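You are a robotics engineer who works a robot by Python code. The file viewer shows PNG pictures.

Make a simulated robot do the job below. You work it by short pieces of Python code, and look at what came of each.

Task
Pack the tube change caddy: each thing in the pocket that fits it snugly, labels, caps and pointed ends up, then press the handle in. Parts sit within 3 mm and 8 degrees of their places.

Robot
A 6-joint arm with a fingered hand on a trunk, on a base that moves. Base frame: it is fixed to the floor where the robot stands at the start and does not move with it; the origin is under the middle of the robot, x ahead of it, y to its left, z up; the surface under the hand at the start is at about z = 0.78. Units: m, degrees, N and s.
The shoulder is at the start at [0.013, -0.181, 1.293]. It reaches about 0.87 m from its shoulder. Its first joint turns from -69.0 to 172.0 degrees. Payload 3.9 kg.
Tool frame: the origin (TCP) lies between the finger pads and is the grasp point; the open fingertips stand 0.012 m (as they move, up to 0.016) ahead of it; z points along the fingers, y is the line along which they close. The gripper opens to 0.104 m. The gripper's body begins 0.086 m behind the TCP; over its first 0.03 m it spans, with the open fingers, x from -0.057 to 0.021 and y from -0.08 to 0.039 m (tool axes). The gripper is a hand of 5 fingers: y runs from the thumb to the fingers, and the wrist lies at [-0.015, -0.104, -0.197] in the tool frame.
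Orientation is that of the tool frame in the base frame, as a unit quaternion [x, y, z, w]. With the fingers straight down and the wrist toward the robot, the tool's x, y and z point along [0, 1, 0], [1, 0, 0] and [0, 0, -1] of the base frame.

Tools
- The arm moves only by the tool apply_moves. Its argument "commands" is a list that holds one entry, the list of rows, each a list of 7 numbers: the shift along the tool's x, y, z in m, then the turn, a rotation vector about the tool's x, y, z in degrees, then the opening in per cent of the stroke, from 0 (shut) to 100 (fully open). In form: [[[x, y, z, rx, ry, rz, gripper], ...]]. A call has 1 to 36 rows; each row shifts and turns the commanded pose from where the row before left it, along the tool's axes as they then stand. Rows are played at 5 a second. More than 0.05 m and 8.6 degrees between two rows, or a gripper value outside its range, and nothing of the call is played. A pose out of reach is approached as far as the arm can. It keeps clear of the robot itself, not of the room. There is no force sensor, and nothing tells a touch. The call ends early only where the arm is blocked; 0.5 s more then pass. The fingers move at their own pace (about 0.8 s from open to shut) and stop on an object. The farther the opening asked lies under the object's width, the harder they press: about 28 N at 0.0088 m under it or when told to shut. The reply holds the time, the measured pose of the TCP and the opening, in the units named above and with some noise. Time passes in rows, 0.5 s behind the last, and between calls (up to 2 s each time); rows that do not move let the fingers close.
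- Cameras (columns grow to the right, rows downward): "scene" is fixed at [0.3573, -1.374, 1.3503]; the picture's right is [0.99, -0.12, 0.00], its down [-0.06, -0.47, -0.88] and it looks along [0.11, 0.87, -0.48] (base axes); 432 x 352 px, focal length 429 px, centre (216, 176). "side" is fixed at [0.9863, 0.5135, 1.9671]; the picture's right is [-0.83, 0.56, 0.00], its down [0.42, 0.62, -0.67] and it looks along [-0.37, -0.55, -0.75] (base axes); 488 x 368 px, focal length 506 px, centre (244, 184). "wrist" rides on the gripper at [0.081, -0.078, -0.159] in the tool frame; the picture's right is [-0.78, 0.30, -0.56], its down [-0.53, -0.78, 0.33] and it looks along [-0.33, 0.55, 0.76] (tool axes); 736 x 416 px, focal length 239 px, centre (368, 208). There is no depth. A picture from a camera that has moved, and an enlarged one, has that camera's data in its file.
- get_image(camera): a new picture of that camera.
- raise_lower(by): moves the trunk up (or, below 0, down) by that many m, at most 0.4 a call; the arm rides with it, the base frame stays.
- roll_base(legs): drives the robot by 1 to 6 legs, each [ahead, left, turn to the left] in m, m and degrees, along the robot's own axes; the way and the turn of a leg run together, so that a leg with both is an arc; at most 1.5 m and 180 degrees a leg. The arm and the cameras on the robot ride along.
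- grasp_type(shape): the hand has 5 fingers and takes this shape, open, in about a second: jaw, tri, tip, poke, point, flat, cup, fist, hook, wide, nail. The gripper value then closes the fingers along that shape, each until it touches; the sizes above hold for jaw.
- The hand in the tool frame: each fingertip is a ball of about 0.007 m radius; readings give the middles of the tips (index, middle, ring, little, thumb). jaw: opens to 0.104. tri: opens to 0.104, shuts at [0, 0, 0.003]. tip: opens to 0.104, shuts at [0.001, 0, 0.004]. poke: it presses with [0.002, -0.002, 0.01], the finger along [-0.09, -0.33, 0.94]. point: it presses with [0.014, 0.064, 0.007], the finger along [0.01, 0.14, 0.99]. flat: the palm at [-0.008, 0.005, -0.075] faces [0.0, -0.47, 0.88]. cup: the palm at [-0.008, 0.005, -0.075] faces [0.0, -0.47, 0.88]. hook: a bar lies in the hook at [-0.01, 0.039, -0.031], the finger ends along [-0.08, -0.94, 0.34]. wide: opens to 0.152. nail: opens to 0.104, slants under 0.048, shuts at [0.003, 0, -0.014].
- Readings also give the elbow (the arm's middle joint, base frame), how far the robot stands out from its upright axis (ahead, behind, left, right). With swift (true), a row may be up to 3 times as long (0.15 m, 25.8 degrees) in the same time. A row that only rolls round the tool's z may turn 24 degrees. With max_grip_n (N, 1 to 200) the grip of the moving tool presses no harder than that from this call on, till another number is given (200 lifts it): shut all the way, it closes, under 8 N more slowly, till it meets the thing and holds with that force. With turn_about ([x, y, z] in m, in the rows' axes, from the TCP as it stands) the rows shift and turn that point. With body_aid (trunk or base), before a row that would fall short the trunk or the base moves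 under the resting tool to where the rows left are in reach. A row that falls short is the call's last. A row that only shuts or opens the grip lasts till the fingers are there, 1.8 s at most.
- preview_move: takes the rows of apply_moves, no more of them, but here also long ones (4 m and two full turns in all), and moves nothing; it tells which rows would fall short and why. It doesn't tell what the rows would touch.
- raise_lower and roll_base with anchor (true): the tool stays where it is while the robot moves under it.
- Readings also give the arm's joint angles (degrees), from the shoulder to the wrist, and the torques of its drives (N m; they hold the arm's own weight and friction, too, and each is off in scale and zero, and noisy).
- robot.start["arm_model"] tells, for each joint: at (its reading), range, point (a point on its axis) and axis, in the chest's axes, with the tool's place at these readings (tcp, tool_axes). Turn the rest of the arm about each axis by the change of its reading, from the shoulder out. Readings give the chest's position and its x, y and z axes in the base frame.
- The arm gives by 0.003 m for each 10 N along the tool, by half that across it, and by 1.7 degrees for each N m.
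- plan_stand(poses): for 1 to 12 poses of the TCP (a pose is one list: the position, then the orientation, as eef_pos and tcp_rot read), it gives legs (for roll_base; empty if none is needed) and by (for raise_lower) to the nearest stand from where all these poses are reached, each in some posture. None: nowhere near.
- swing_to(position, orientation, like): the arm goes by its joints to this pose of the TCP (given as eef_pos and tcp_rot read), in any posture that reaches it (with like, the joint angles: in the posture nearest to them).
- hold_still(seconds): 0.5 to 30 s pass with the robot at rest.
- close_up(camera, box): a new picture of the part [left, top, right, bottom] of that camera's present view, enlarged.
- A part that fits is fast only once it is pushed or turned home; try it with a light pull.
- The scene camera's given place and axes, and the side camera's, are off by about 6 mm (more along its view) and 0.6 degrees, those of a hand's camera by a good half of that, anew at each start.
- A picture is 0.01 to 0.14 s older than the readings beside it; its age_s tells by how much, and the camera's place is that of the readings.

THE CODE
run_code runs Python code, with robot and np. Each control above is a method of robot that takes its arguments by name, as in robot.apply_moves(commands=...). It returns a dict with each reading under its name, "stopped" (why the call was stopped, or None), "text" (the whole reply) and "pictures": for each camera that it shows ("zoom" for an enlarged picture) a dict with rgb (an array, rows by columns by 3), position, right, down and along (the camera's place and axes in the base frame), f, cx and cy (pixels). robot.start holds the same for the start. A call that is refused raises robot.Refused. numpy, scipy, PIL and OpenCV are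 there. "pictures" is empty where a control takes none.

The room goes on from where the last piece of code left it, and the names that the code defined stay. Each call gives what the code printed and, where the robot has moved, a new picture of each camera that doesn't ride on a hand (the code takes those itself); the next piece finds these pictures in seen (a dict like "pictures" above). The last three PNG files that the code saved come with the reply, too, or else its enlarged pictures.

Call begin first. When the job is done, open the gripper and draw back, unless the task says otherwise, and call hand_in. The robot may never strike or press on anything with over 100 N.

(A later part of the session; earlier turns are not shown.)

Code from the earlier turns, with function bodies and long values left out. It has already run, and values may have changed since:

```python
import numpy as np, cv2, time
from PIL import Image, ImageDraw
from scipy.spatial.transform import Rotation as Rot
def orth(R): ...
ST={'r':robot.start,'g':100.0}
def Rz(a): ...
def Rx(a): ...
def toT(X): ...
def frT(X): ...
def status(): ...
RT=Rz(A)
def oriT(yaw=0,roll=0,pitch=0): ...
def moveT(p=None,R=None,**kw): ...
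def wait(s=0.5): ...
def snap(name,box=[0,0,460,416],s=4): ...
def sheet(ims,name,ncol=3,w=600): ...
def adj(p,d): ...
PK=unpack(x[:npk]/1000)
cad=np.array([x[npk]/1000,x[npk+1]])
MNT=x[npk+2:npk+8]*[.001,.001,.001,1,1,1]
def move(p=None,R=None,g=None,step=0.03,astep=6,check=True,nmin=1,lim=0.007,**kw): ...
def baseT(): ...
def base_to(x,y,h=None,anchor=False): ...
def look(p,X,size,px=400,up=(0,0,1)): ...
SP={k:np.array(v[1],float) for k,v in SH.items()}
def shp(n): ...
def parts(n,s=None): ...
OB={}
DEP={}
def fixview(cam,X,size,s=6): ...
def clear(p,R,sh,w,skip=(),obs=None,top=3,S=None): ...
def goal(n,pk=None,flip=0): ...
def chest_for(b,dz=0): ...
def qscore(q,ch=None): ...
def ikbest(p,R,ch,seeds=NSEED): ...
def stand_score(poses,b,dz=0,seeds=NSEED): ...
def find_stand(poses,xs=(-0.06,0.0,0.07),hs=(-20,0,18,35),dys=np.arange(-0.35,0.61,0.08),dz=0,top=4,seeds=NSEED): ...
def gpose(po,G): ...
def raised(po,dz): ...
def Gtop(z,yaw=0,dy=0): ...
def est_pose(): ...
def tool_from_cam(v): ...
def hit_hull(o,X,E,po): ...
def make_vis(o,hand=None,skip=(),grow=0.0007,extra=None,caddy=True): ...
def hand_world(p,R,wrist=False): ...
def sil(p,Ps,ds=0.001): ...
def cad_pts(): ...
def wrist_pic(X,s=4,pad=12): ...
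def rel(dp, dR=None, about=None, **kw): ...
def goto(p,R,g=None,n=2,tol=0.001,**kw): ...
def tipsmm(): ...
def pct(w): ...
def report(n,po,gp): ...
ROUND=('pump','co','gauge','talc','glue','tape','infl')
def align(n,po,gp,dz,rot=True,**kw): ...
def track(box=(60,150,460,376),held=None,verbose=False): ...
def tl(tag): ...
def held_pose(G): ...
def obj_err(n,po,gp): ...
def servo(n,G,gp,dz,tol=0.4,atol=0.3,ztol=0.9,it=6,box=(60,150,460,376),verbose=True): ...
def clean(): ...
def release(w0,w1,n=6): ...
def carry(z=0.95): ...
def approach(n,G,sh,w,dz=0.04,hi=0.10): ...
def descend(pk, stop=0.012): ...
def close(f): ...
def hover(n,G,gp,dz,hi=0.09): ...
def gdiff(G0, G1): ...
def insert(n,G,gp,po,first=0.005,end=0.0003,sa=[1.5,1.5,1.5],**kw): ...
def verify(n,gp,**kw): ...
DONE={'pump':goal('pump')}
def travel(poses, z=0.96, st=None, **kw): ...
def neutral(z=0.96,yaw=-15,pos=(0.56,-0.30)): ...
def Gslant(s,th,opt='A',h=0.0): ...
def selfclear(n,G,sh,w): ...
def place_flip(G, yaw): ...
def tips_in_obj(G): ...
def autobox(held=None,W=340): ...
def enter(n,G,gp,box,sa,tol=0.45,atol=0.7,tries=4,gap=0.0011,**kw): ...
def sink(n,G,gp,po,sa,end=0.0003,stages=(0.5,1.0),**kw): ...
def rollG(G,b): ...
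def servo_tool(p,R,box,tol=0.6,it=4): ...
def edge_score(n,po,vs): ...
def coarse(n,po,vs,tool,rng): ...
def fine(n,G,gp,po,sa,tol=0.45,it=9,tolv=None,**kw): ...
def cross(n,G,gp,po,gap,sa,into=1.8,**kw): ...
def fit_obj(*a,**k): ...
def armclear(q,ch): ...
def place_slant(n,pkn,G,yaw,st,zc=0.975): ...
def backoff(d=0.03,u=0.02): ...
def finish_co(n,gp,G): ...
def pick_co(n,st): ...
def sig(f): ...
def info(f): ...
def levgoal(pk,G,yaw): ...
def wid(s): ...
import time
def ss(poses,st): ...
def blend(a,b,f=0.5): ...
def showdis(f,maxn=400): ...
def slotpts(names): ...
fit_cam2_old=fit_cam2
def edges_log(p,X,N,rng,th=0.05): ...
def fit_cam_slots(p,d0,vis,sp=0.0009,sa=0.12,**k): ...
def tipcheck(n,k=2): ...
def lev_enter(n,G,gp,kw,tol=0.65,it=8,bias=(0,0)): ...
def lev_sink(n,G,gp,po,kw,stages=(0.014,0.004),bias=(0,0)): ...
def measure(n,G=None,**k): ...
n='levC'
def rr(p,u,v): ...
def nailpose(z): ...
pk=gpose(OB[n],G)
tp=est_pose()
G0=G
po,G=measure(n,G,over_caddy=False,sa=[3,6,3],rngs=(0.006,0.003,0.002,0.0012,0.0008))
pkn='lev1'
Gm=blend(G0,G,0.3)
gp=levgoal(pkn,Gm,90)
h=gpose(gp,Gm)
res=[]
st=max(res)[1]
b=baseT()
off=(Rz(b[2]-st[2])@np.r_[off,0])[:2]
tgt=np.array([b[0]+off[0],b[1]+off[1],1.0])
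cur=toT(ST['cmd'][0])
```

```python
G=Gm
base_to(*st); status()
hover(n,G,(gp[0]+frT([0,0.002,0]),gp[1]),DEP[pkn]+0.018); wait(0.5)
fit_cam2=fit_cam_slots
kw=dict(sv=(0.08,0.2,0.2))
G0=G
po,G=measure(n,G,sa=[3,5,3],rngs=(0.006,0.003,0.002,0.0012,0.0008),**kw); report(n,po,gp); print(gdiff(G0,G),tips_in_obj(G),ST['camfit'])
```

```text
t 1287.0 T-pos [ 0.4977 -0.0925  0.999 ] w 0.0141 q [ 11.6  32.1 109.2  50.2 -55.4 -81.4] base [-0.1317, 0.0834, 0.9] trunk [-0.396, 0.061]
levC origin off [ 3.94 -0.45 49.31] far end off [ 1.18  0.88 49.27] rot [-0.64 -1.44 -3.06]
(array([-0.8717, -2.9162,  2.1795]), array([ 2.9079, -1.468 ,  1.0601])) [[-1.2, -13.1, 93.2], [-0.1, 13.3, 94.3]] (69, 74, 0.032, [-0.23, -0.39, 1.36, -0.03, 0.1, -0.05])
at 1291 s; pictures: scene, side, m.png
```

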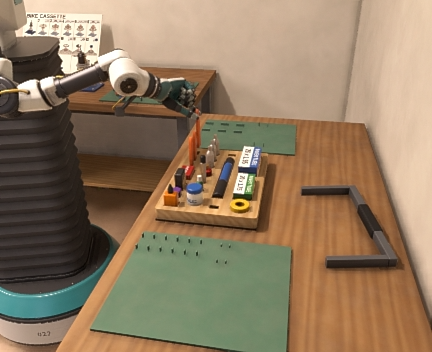

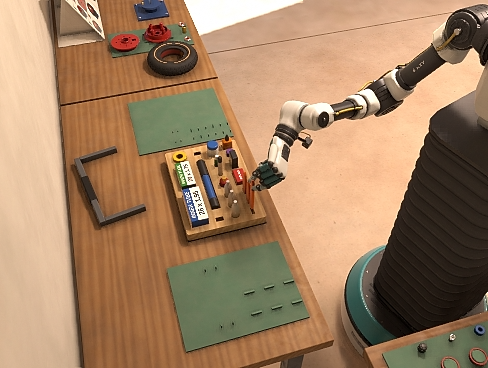

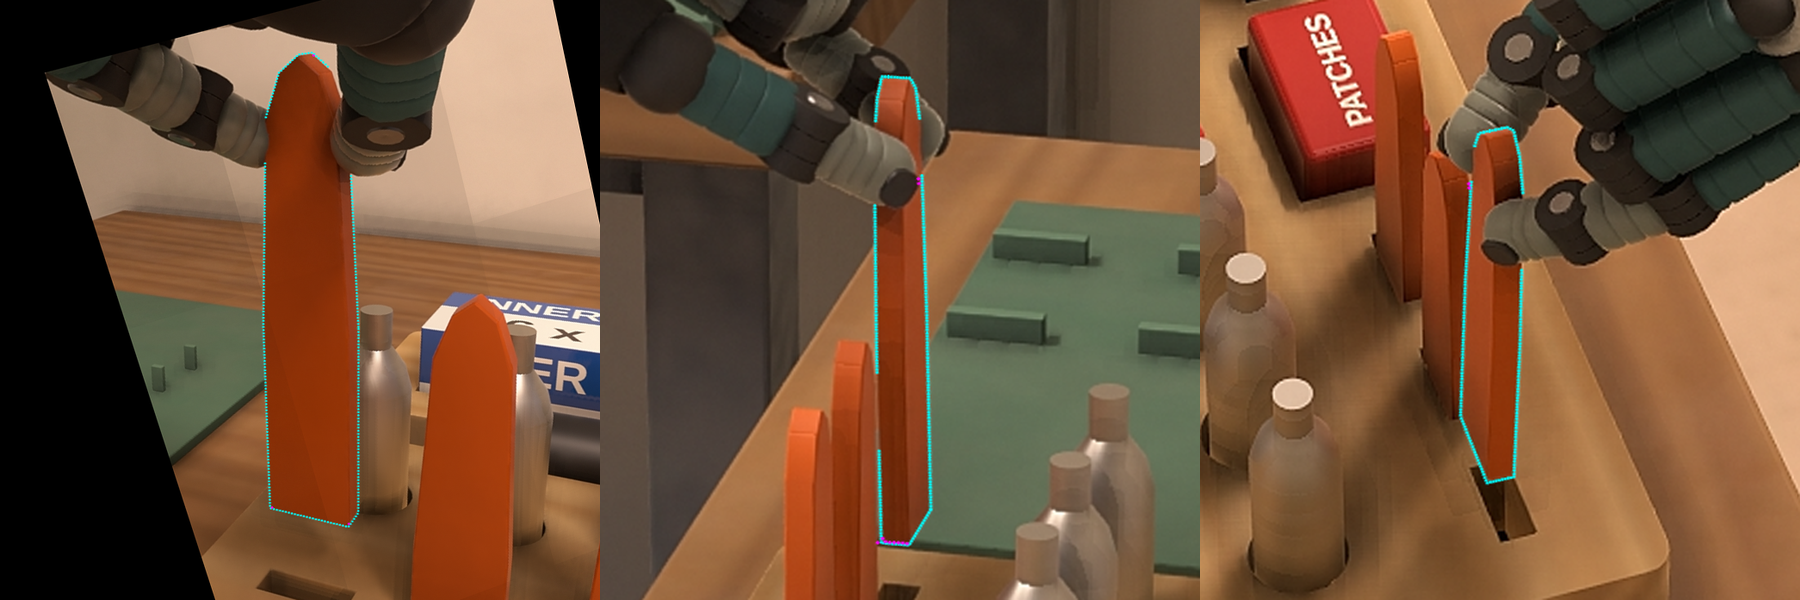

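```python
align(n,po,gp,DEP[pkn]+0.010,rot=True,step=0.004); wait(0.5)
po,G=measure(n,G,sa=[2,3,3],**kw); report(n,po,gp)
align(n,po,gp,DEP[pkn]+0.004,rot=True,step=0.003); wait(0.5)
po,G=lev_enter(n,G,gp,kw,tol=0.6,it=10)
h=gpose(gp,G); print(ST['camfit'],[clear(h[0],h[1],'tip',w,skip=(n,),top=1) for w in (0.014,0.018,0.021)])
```

```text
levC origin off [-1.07  0.68 36.  ] far end off [-1.22  1.35 35.99] rot [-0.34 -0.08 -0.53]
  try [-1.39  4.86] gap 4.08 [ 3.31  0.69 -1.95] 0.0141
  few slot edges
  try [-1.04 -4.36] gap 0.85 [-1.68 -0.08  0.57] 0.0141
  try [0.99 1.24] gap 4.62 [-0.05 -0.3   0.14] 0.0141
  try [ 2.29 -5.8 ] gap 2.59 [-3.61 -0.94  1.86] 0.0139
  try [ 0.12 -0.08] gap 3.15 [-0.57 -0.48  0.68] 0.0139
  try [-0.19  3.65] gap 1.95 [ 1.65 -0.08 -0.56] 0.014
  try [0.2 0.1] gap 2.14 [ 0.23  0.17 -0.02] 0.014
levC origin off [-0.46 -0.21 25.42] far end off [-0.39 -0.61 25.42] rot [ 0.2   0.04 -0.18]
   (array([ 0.213 , -0.0832,  0.3076]), array([ 0.1482, -0.1357,  0.0581])) [[-1.4, -13.1, 93.5], [-1.0, 15.3, 95.2]]
(52, 57, 0.017, [0.47, -0.68, -0.51, -0.05, 0.03, 0.07]) [[(2.3, 'levA', 'f4')], [(0.8, 'levA', 't4')], [(-0.4, 'levA', 't4')]]
at 1302 s; pictures: scene, side, m.png
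```

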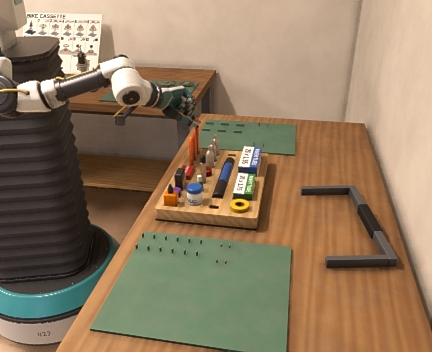

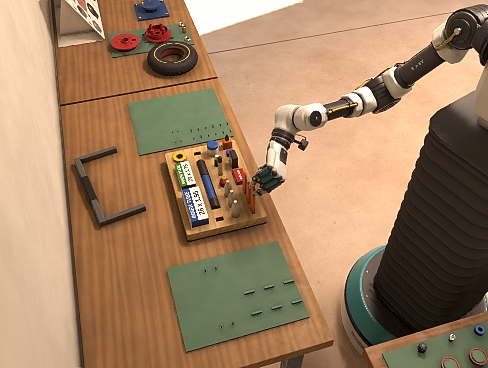

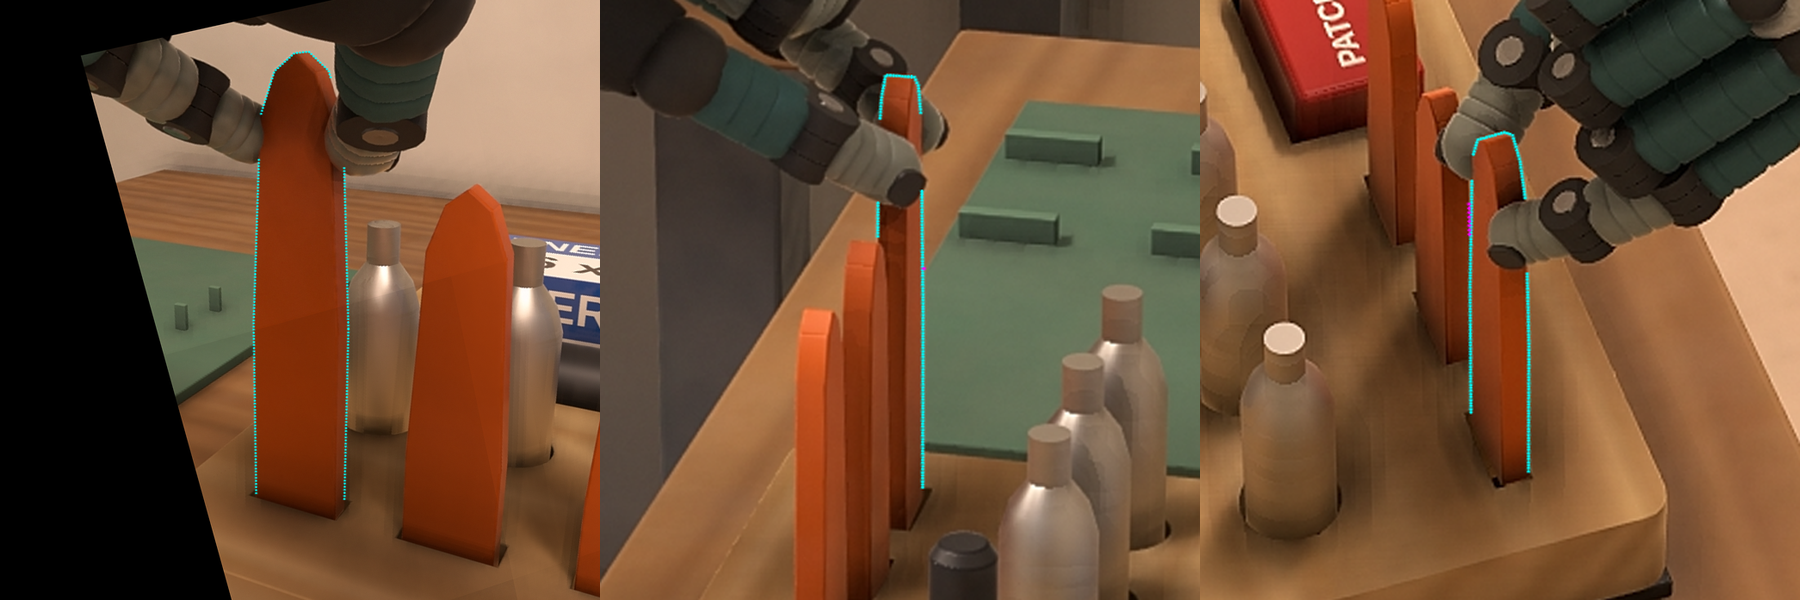

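```python
gpt=(gp[0],RT@Rx(-1.0)@RT.T@gp[1])
po,G=lev_sink(n,G,gpt,po,kw,stages=(0.015,0.005),bias=(0,0.1))
report(n,po,gp)
pa,_=measure('levA',None,sa=[1,1,2],out=None,**kw); report('levA',pa,goal('levA','lev2',flip=180))
tp=ST['tool']; print([clear(tp[0],tp[1],'tip',w,skip=(n,),top=1) for w in (0.014,0.018,0.021)],tipsmm())
```

```text
levC origin off [-0.48  0.01 15.53] far end off [-0.37 -0.33 15.53] rot [ 0.18  0.05 -0.49]
   (array([ 0.1666,  0.4934, -0.0511]), array([0.12  , 0.08  , 0.4539])) [[-1.4, -13.1, 93.6], [-1.1, 15.3, 95.4]] 0.014
levC origin off [-0.29 -0.66  4.42] far end off [-0.1  -0.17  4.41] rot [-0.25  0.1  -0.04]
   (array([ 0.1064, -0.0544, -0.1661]), array([0.0158, 0.0215, 0.0334])) [[-1.5, -13.2, 93.5], [-1.2, 15.2, 95.4]] 0.014
levC origin off [ 0.45 -0.38  0.57] far end off [ 0.67 -0.19  0.57] rot [-0.1   0.11  0.02]
levC origin off [ 0.45 -0.38  0.57] far end off [0.67 1.76 0.55] rot [-1.1   0.11  0.02]
levA origin off [0.64 0.42 0.04] far end off [0.51 0.55 0.04] rot [-0.07 -0.07  1.11]
[[(2.8, 'levA', 'f4')], [(1.2, 'levA', 'f4')], [(0.5, 'levA', 'f4')]] [[0.7, 11.9, 4.4], [-8.5, -3.1, -58.2], [-25.0, -5.1, -65.0], [-37.6, -6.1, -71.1], [-0.6, -16.4, 1.8]]
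at 1308 s; pictures: scene, side, m.png
```

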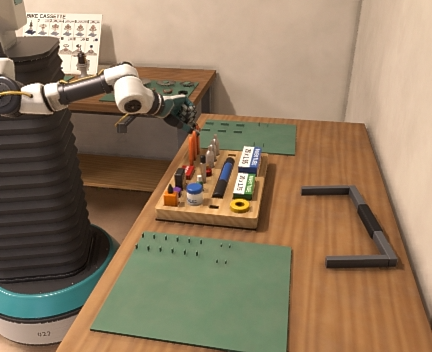

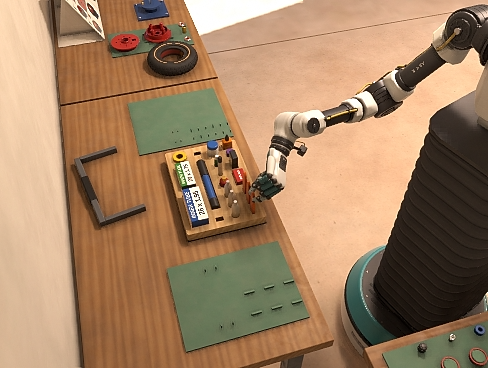

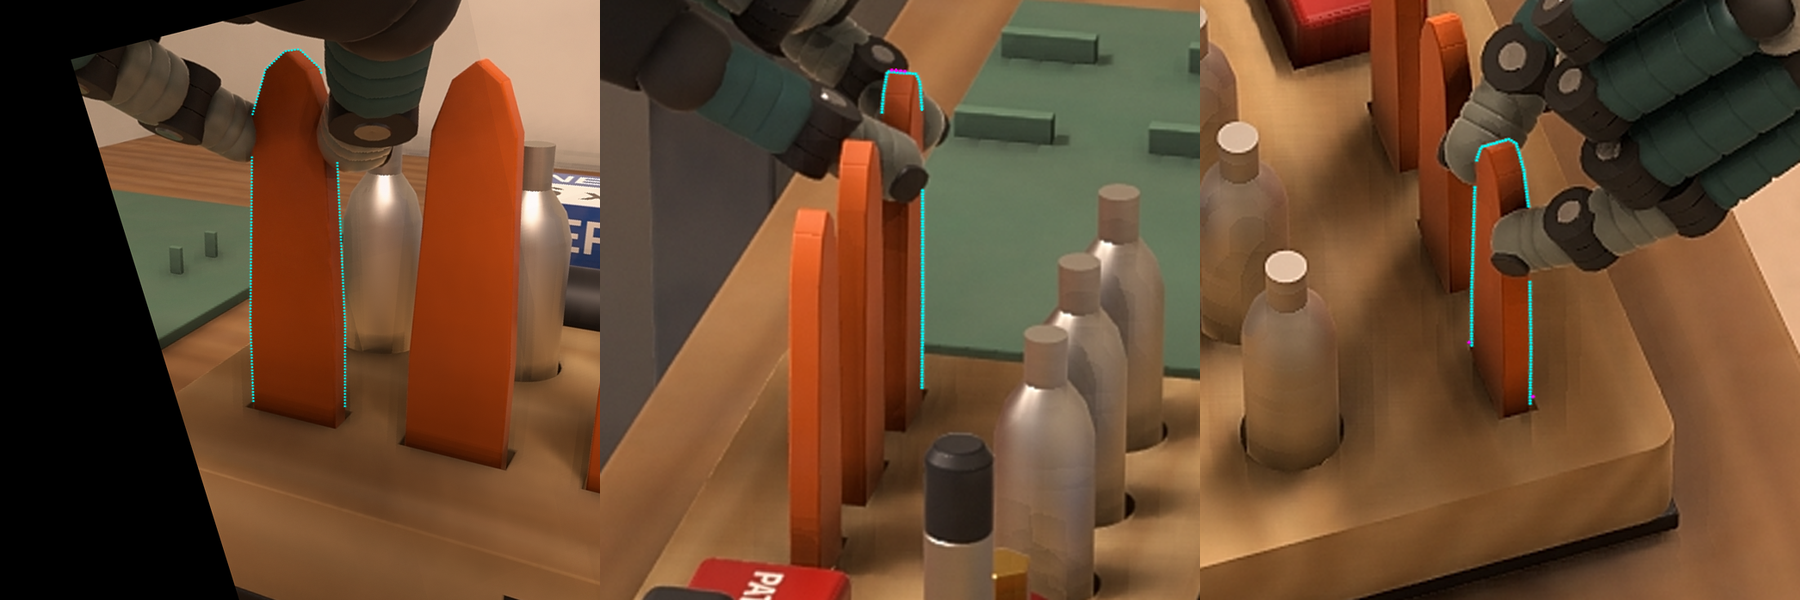

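```python
OB[n]=po
p,R=ST['cmd']; move(p+frT([0,-0.001,0]),R,g=pct(0.014),check=False)
release(0.014,0.0205,6); print(tipsmm())
rel([0,0,0.016],step=0.002,check=False)
rel(frT([-0.012,0,0.025]),step=0.005)
for k_,pk_,fl in [('levA','lev2',180),('levB','lev3',180),('levC','lev1',180)]:
    verify(k_,goal(k_,pk_,flip=fl),sa=[2,2,2],**kw)
```

```text
[[-1.2, 18.2, 3.8], [-9.0, -5.0, -49.2], [-25.2, -5.0, -58.8], [-37.2, -7.8, -65.2], [-0.7, -18.1, 3.6]]
levA origin off [0.51 0.52 0.33] far end off [0.5  0.61 0.33] rot [-0.05 -0.01  1.5 ]
levB origin off [0.14 0.61 0.48] far end off [0.02 0.69 0.48] rot [-0.04 -0.06  0.66]
levC origin off [-0.01  0.7   0.13] far end off [0.04 0.8  0.13] rot [-0.05  0.03  0.96]
at 1316 s; pictures: scene, side, m.png
```

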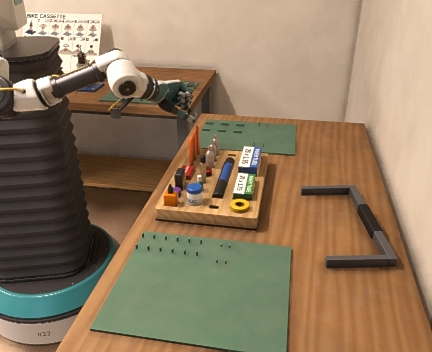

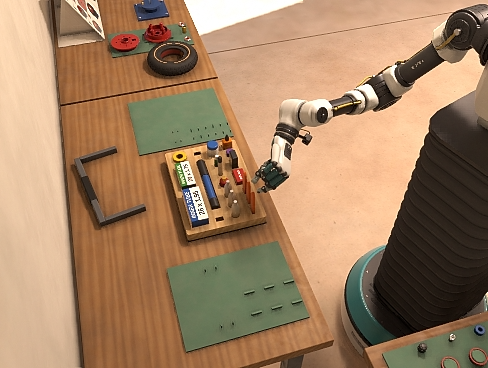

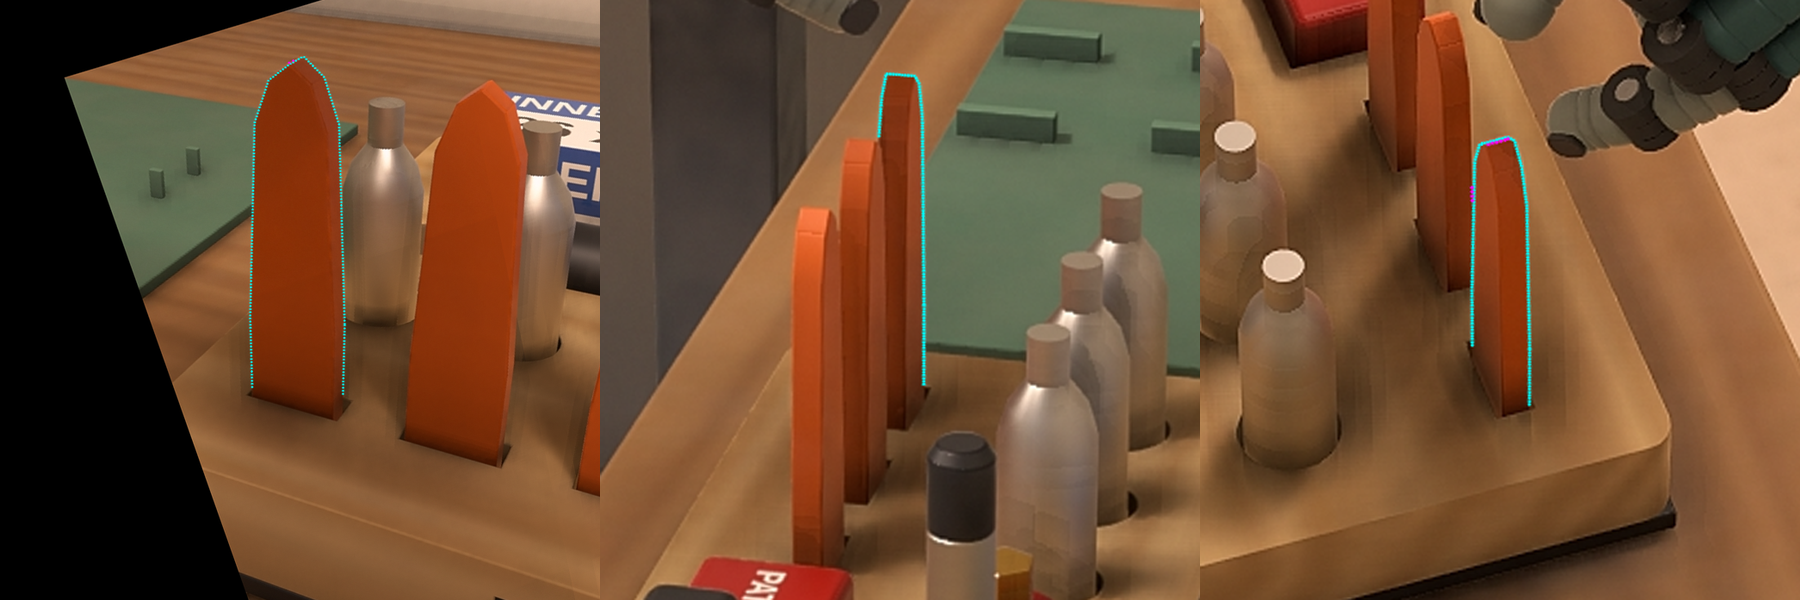

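```python
fit_cam2=fit_cam2_old
carry(1.02)
b=baseT(); moveT([b[0]+0.62,b[1]-0.22,1.02],oriT(20),astep=5)
base_to(-0.08,0.0,12); 
moveT([0.60,-0.27,1.0],oriT(0),astep=5); status()
wait(0.5)
v=snap('chk',box=[0,0,520,416],s=3)
print(type(v))
kw=dict(sv=(0.1,0.2,0.2))
PKN={'levA':'lev2','levB':'lev3','levC':'lev1'}
for k_ in DONE:
    try:
        rnd=shp(k_) in ROUND
        po,_=measure(k_,None,sa=[1.5,1.5,0.1 if rnd else 1.5],sp=0.001,out=None,rngs=(0.002,0.0012,0.0008),**kw)
        g=DONE[k_]; report(k_,po,g)
    except Exception as e: print(k_,'ERR',e)
```

```text
t 1325.4 T-pos [ 0.5987 -0.2693  0.999 ] w 0.0199 q [ 39.7  20.8  79.4  13.8 -82.1   6.3] base [-0.0745, 0.021, -5.8] trunk [-0.396, 0.061]
<class 'dict'>
pump origin off [ 1.3   0.39 -0.23] far end off [ 1.27  0.39 -0.28] rot [ 0.01  0.58 -0.01]
tubeS origin off [ 0.26 -0.24 -0.36] far end off [ 0.35 -0.49 -0.36] rot [0.3  0.11 0.79]
tape origin off [-0.01  0.65  1.01] far end off [0.06 0.5  1.01] rot [ 0.46  0.21 -0.  ]
tubeL origin off [-0.88 -0.07  0.1 ] far end off [-0.91  0.23  0.1 ] rot [-0.31 -0.02  0.05]
hex origin off [-0.15  0.65  1.93] far end off [0.05 0.9  1.93] rot [-0.44  0.35  0.2 ]
oil origin off [-0.59  0.06  0.51] far end off [-0.74 -0.48  0.51] rot [ 0.39 -0.11  0.21]
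infl origin off [-0.33  0.17 -0.54] far end off [-0.25 -0.36 -0.55] rot [0.69 0.08 4.49]
patch origin off [-0.53  0.07 -0.23] far end off [-0.76  0.12 -0.23] rot [-0.11 -0.49  0.17]
multi origin off [0.67 0.49 0.09] far end off [0.29 0.43 0.09] rot [ 0.05 -0.3  -0.03]
gauge origin off [ 0.03  0.5  -0.06] far end off [ 0.09  0.25 -0.06] rot [ 0.14  0.03 -0.  ]
co3 origin off [-0.44  0.14  0.53] far end off [-0.32  0.07  0.53] rot [0.04 0.08 0.  ]
co2 origin off [-1.   -0.3   0.53] far end off [-0.99 -0.54  0.53] rot [0.16 0.   0.  ]
co1 origin off [-0.14  0.01  0.6 ] far end off [-0.09  0.32  0.6 ] rot [-0.21  0.03  0.  ]
glue origin off [-0.46  0.39 -0.41] far end off [-0.56  0.5  -0.41] rot [-0.1  -0.09  0.  ]
talc origin off [-0.05  0.61  0.84] far end off [-0.26  0.35  0.84] rot [ 0.21 -0.18 -0.  ]
levB origin off [0.27 0.67 0.38] far end off [0.19 0.76 0.38] rot [-0.05 -0.04  0.95]
levA origin off [0.63 0.63 0.51] far end off [0.69 0.61 0.51] rot [0.01 0.03 1.74]
levC origin off [-0.05  0.7   0.4 ] far end off [-0.    0.87  0.4 ] rot [-0.09  0.03  0.8 ]
at 1336 s; pictures: scene, side, 4930_zoom.png, 4931_zoom.png, 4932_zoom.png
```

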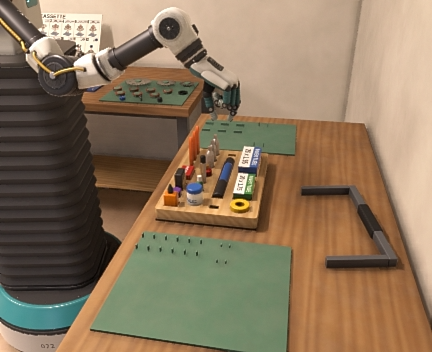

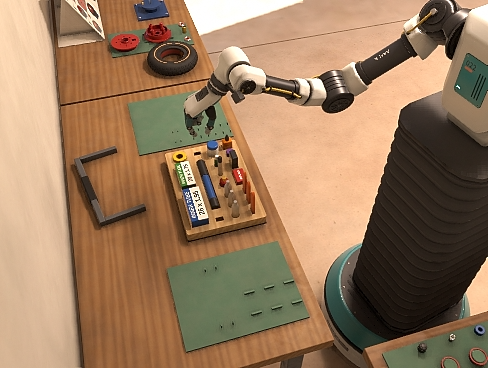

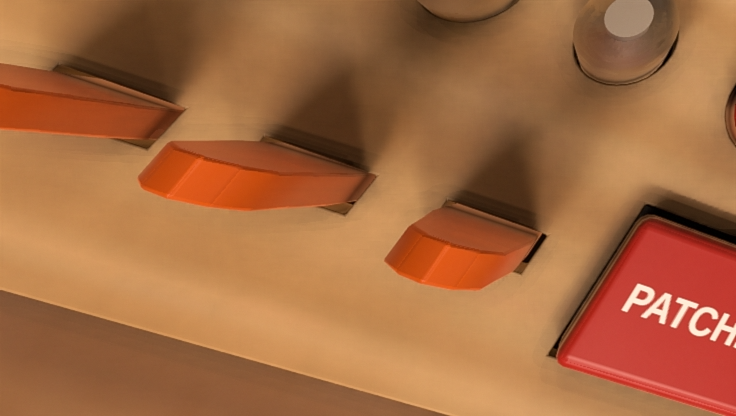

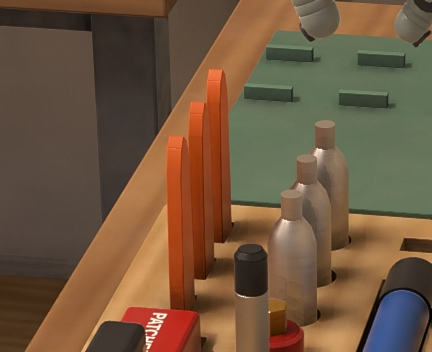

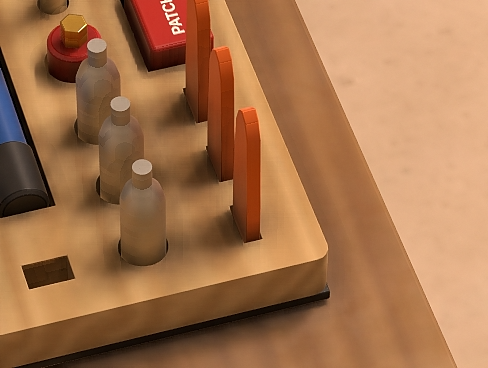

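```python
print(SP['hex'],DEP,PK['hex'])
print(toT(OB['hex'][0])*1000, toT(DONE['hex'][0])*1000)
po,_=measure('hex',None,sa=[1.5,1.5,1.5],sp=0.002,rngs=(0.003,0.002,0.0012,0.0008),**kw); report('hex',po,DONE['hex'])
c=frT([0.585,-0.232,0.83])
sheet([fixview('scene',c,0.2)['rgb'],fixview('side',c,0.2)['rgb']],'f.png',2,900)
Image.fromarray(np.asarray(v['rgb'])).save('chk.png')
```

```text
[24.1 32. ] {'tubeL': 0.028, 'tubeS': 0.028, 'tape': 0.0083, 'sockL': np.float64(0.02600000000000002), 'pump': np.float64(0.012250000000000007), 'sockR': np.float64(0.02575000000000002), 'co1': 0.028, 'co2': 0.028, 'co3': 0.028, 'infl': 0.0152, 'gauge': 0.028, 'glue': 0.0232, 'talc': 0.028, 'lev1': 0.028, 'lev2': 0.028, 'lev3': 0.028, 'patch': 0.0117, 'multi': 0.028, 'hex': 0.017, 'oil': 0.028} {'t': 'h', 'p': array([ 0.4996, -0.3376,  0.0263])}
[ 499.3797 -336.864   799.4546] [ 499.628  -337.6086  797.8454]
hex origin off [-0.12  0.66  1.94] far end off [0.03 0.9  1.94] rot [-0.43  0.27  0.3 ]
at 1337 s; pictures: scene, side, m.png, f.png, chk.png
```

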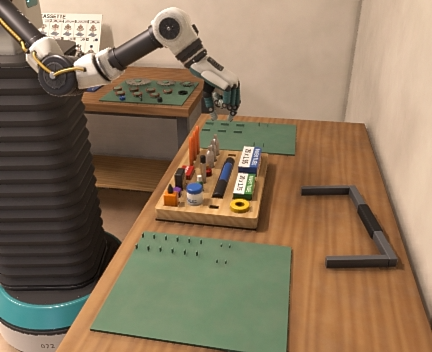

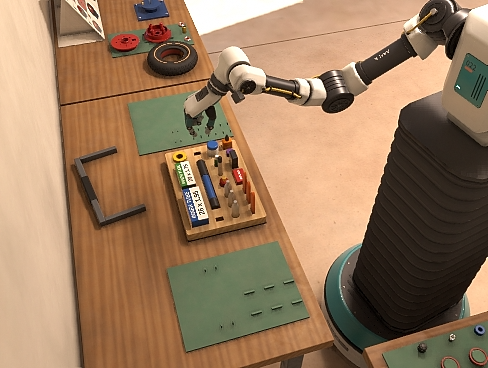

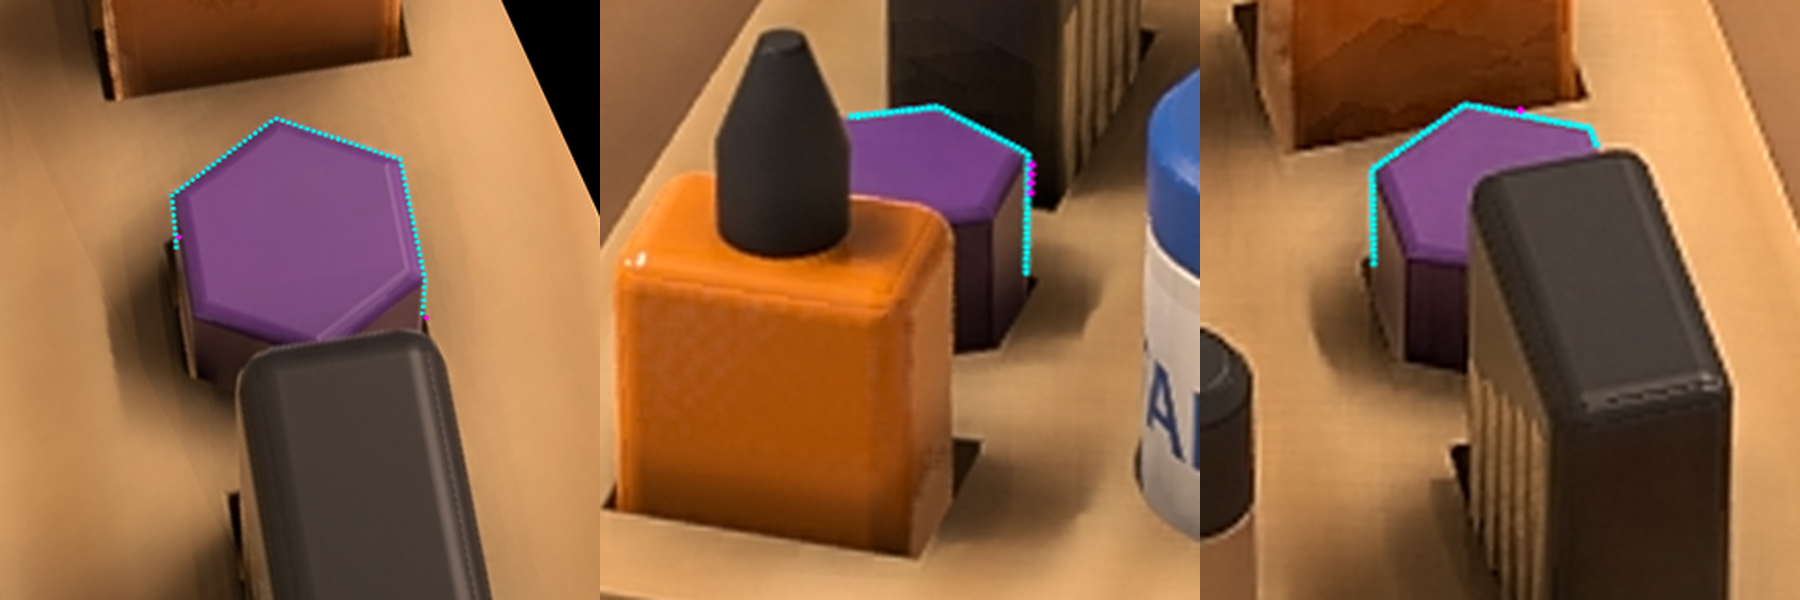

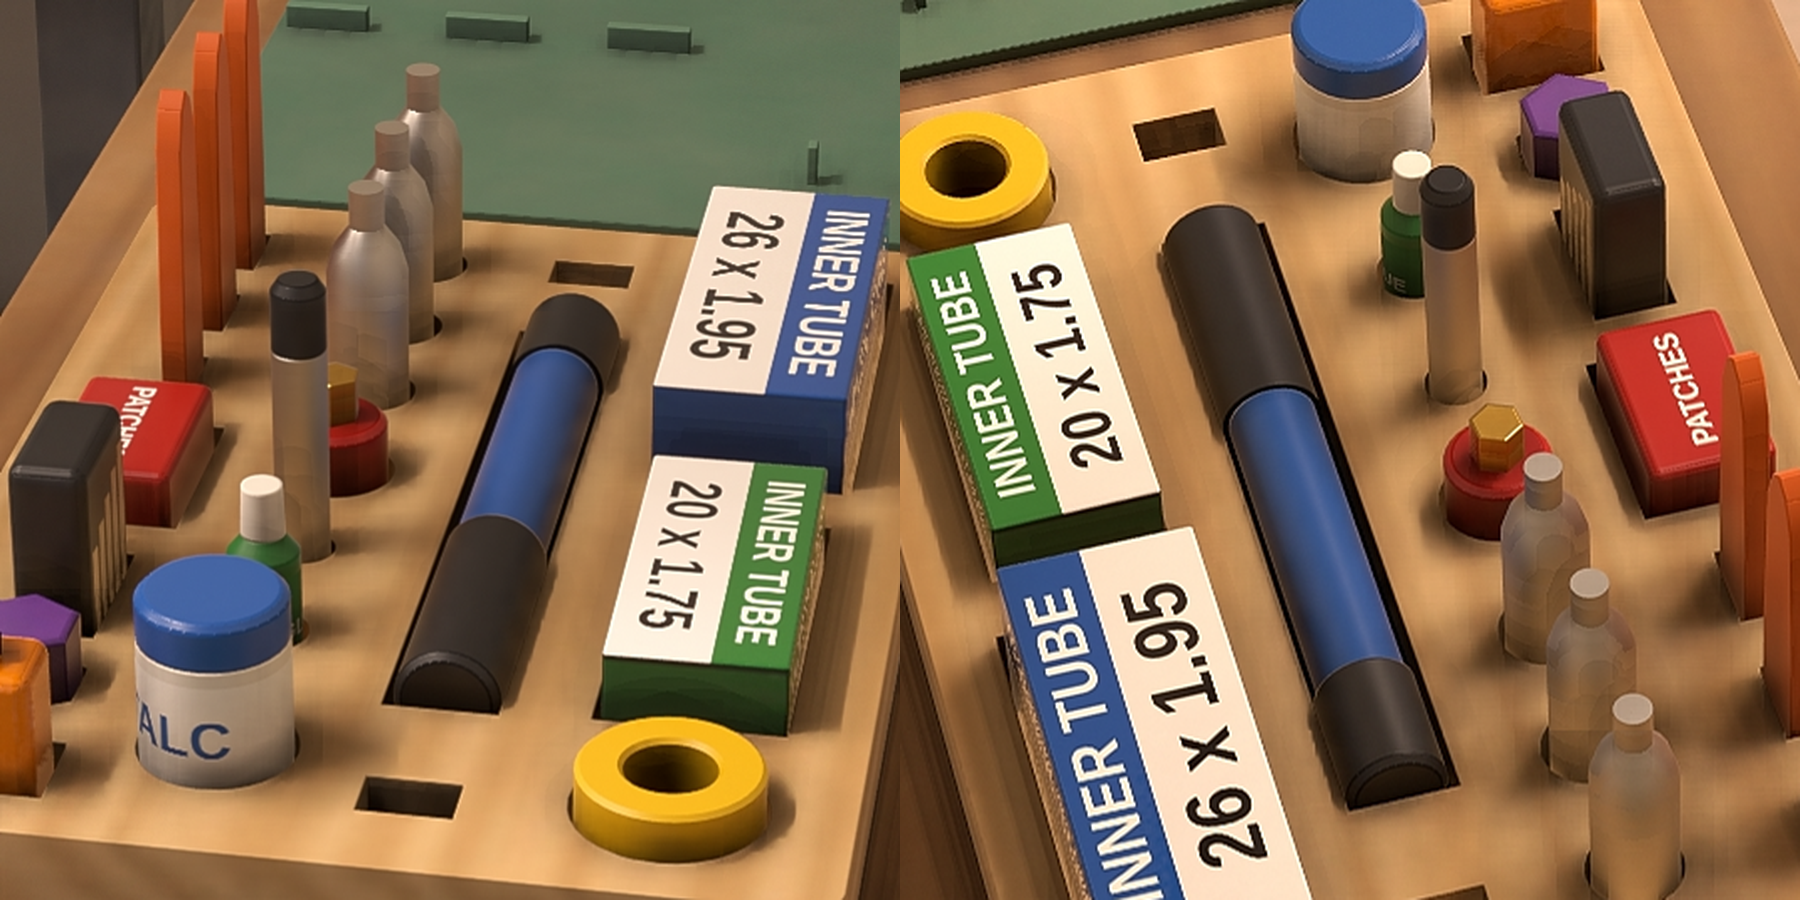

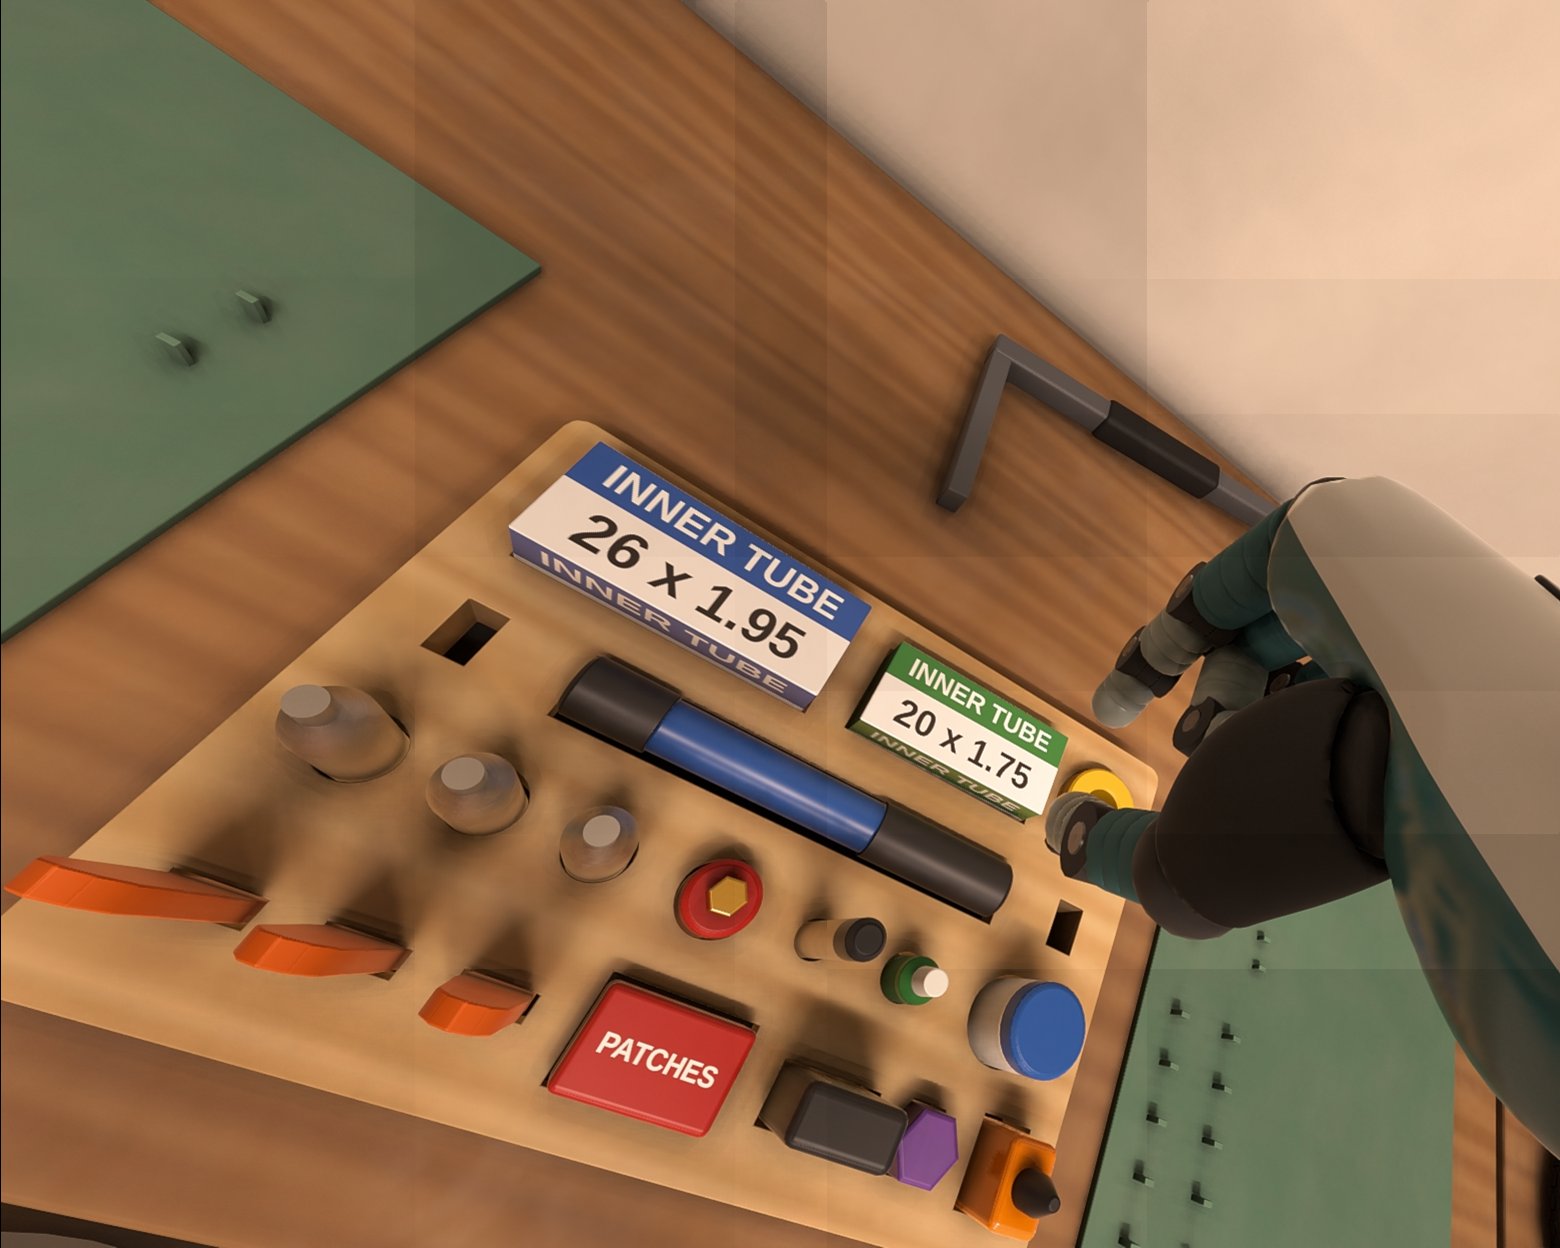

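```python
DONE['hex']=(DONE['hex'][0]+[0,0,0.0015],DONE['hex'][1])
n='handle'; print(SP[n], toT(OB[n][0])*1000,(RT.T@OB[n][1]).round(3))
for P in parts(n): print(P.min(0)*1000,P.max(0)*1000,len(P))
ims=[]
for y in [-0.14,0.14]:
    c=OB[n][0]+OB[n][1]@[0,y,0.01]
    for cam in ['scene','side']:
        f=fixview(cam,c,0.02); ims.append(look(f,c,0.06,450)['rgb'])
c=OB[n][0]+OB[n][1]@[0,0,0.13]
for cam in ['scene','side']:
    f=fixview(cam,c,0.08); ims.append(look(f,c,0.16,450)['rgb'])
for s_ in ['sockL','sockR']:
    c=frT(np.r_[PK[s_]['p'][:2],cad[0]]); f=adj(wrist_pic(np.array([c+[0.02,0.02,0],c-[0.02,0.02,0],c+[0.02,-0.02,0],c+[-0.02,0.02,0]]),s=6),MNT); ims.append(look(f,c,0.05,450)['rgb'])
sheet(ims,'f.png',4,450)
print({k:v for k,v in ST['r'].items() if k not in ('pictures','text')})
```

```text
[ 21.1  13.9 121.8 293.3  17.3  24.2 107.6  23.1] [ 823.2068 -357.0708  791.3969] [[-0.017  0.186  0.982]
 [-0.005 -0.983  0.186]
 [ 1.    -0.002  0.017]]
[-10.55 133.05   0.  ] [ 10.55 146.95 121.8 ] 104
[ -10.55 -146.95    0.  ] [  10.55 -133.05  121.8 ] 104
[ -10.55 -146.65  121.8 ] [ 10.55 146.65 139.1 ] 104
[-12.1 -53.8 118.9] [ 12.1  53.8 142. ] 104
{'stopped': None, 'time_s': 1336.6, 'eef_pos': [0.4895, -0.4374, 0.999], 'tcp_rot': [0.806, 0.592, -0.001, -0.001], 'gripper_width': 0.0199, 'shape': 'tip', 'fingertips': [[-0.0012, 0.0182, 0.0038], [-0.0094, -0.0039, -0.0469], [-0.0256, -0.0069, -0.0564], [-0.036, -0.0077, -0.0616], [-0.0007, -0.0181, 0.0036]], 'joint angles': [39.7, 20.8, 0.0, 79.4, 13.8, -82.1, 6.3], 'joint torques': [16.05, 5.1, 0.46, 7.79, -1.0, 0.8, -0.05], 'elbow': [0.124, -0.299, 1.0735], 'trunk travel left (down, up)': [-0.396, 0.061], 'robot x, y, heading': [-0.0745, 0.021, -5.8], 'stands out': [0.654, 0.318, 0.295, 0.466], 'chest position': [-0.0996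, 0.0209, 1.2922], 'chest axes': [[0.9948, -0.1015, -0.0124], [0.1015, 0.9948, 0.003], [0.0121, -0.0043, 0.9999]]}
at 1337 s; pictures: f.png
```

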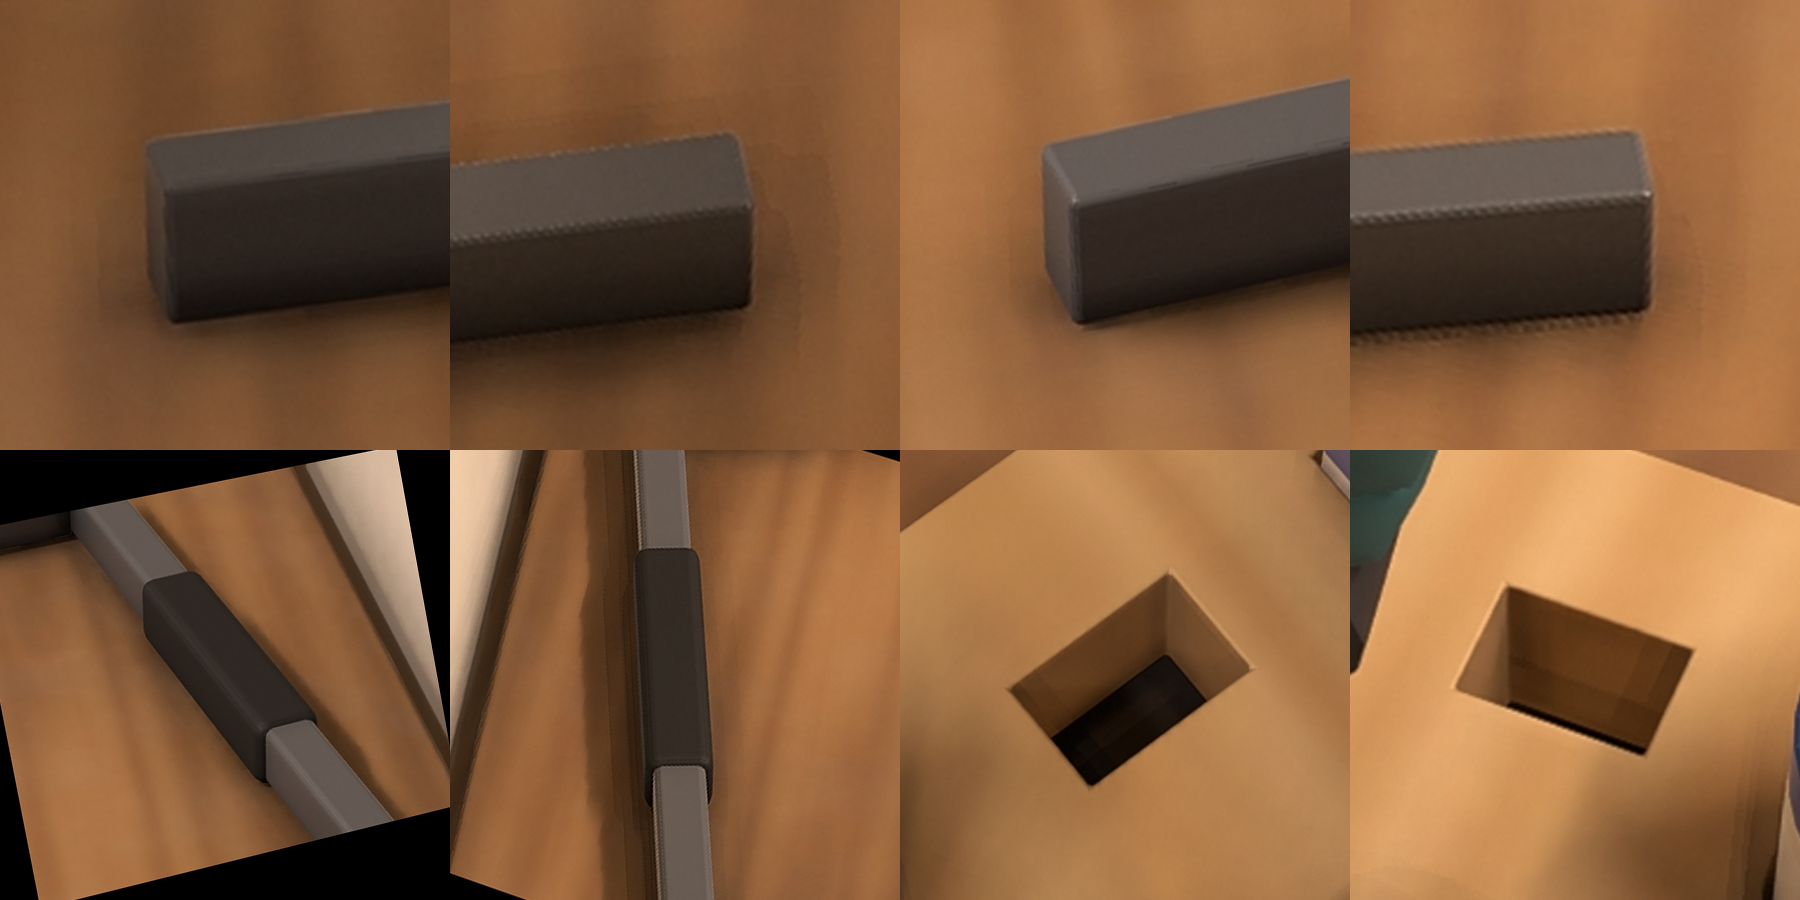

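```python
def Gbar1(lean=0,h=0.0,dy=0.0):
    # tool y along the handle's z (fingers on top of the bar), tool z along -x of the handle
    R=np.c_[[0,-1,0],[0,0,1],[-1,0,0]].astype(float)
    R=R@Rx(lean)
    return np.array([h,dy,0.1305])-R[:,2]*0.0035,R
G=Gbar1(); pk=gpose(OB[n],G); print(toT(pk[0]),(RT.T@pk[1]).round(2),np.linalg.det(G[1]))
for sh in ['tri','jaw']: print(sh,clear(pk[0],pk[1],sh,0.045,skip=(n,),top=3),selfclear(n,G,sh,0.045),selfclear(n,G,sh,0.018))
t0=time.time()
for dz in [-0.1,-0.2,-0.3]:
    for hd in [20,35,50,65]:
        best=[]
        for y in [-0.45,-0.35,-0.25,-0.15]:
            a=stand_score([pk,raised(pk,0.1)],(0.075,y,hd),dz)
            if a[0]>-50: best.append((round(float(a[0]),1),y,np.round(a[1]).astype(int).tolist()))
        print(dz,hd,sorted(best,reverse=True)[:2])
print(time.time()-t0)
print(robot.plan_stand(poses=[list(pk[0])+list(Rot.from_matrix(pk[1]).as_quat())])['text'][:400])
```

```text
[ 0.9514 -0.3328  0.7971] [[-0.19  0.98  0.02]
 [ 0.98  0.19  0.  ]
 [ 0.    0.02 -1.  ]] 1.0
tri [(3.6, 'table', 't4'), (17.6, 'wall', 'f1'), (168.0, 'matR', 'f4')] (15.1, 'f3') (8.5, 'f4')
jaw [(4.2, 'table', 't4'), (7.6, 'wall', 'f3'), (167.5, 'matR', 'f4')] (9.9, 't1') (-2.2, 't1')
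-0.1 20 []
-0.1 35 []
-0.1 50 []
-0.1 65 [(2.6, -0.35, [[33, 53, 34, 33, -46, 17], [23, 64, 54, 40, -60, 27]])]
-0.2 20 []
-0.2 35 []
-0.2 50 [(4.9, -0.25, [[53, 47, 35, 25, -59, 3], [61, 49, 42, 22, -72, 2]]), (-5.0, -0.35, [[68, 36, 19, 9, -52, 7], [71, 38, 32, 8, -68, 7]])]
-0.2 65 [(7.4, -0.45, [[50, 48, 37, 16, -60, 21], [59, 50, 43, 14, -73, 18]]), (4.5, -0.35, [[23, 64, 54, 40, -60, 27], [32, 69, 59, 41, -72, 25]])]
-0.3 20 []
-0.3 35 []
-0.3 50 [(2.0, -0.25, [[61, 49, 42, 22, -72, 2], [83, 46, 30, 9, -77, -4]])]
-0.3 65 [(4.9, -0.45, [[59, 50, 43, 14, -73, 18], [80, 47, 33, 2, -78, 10]]), (4.5, -0.35, [[32, 69, 59, 41, -72, 25], [62, 62, 50, 22, -85, 11]])]
4.4079413414001465
legs: [[0.3, -0.15, 0.0]]
by: -0.3
at 1337 s; pictures: scene, side
```

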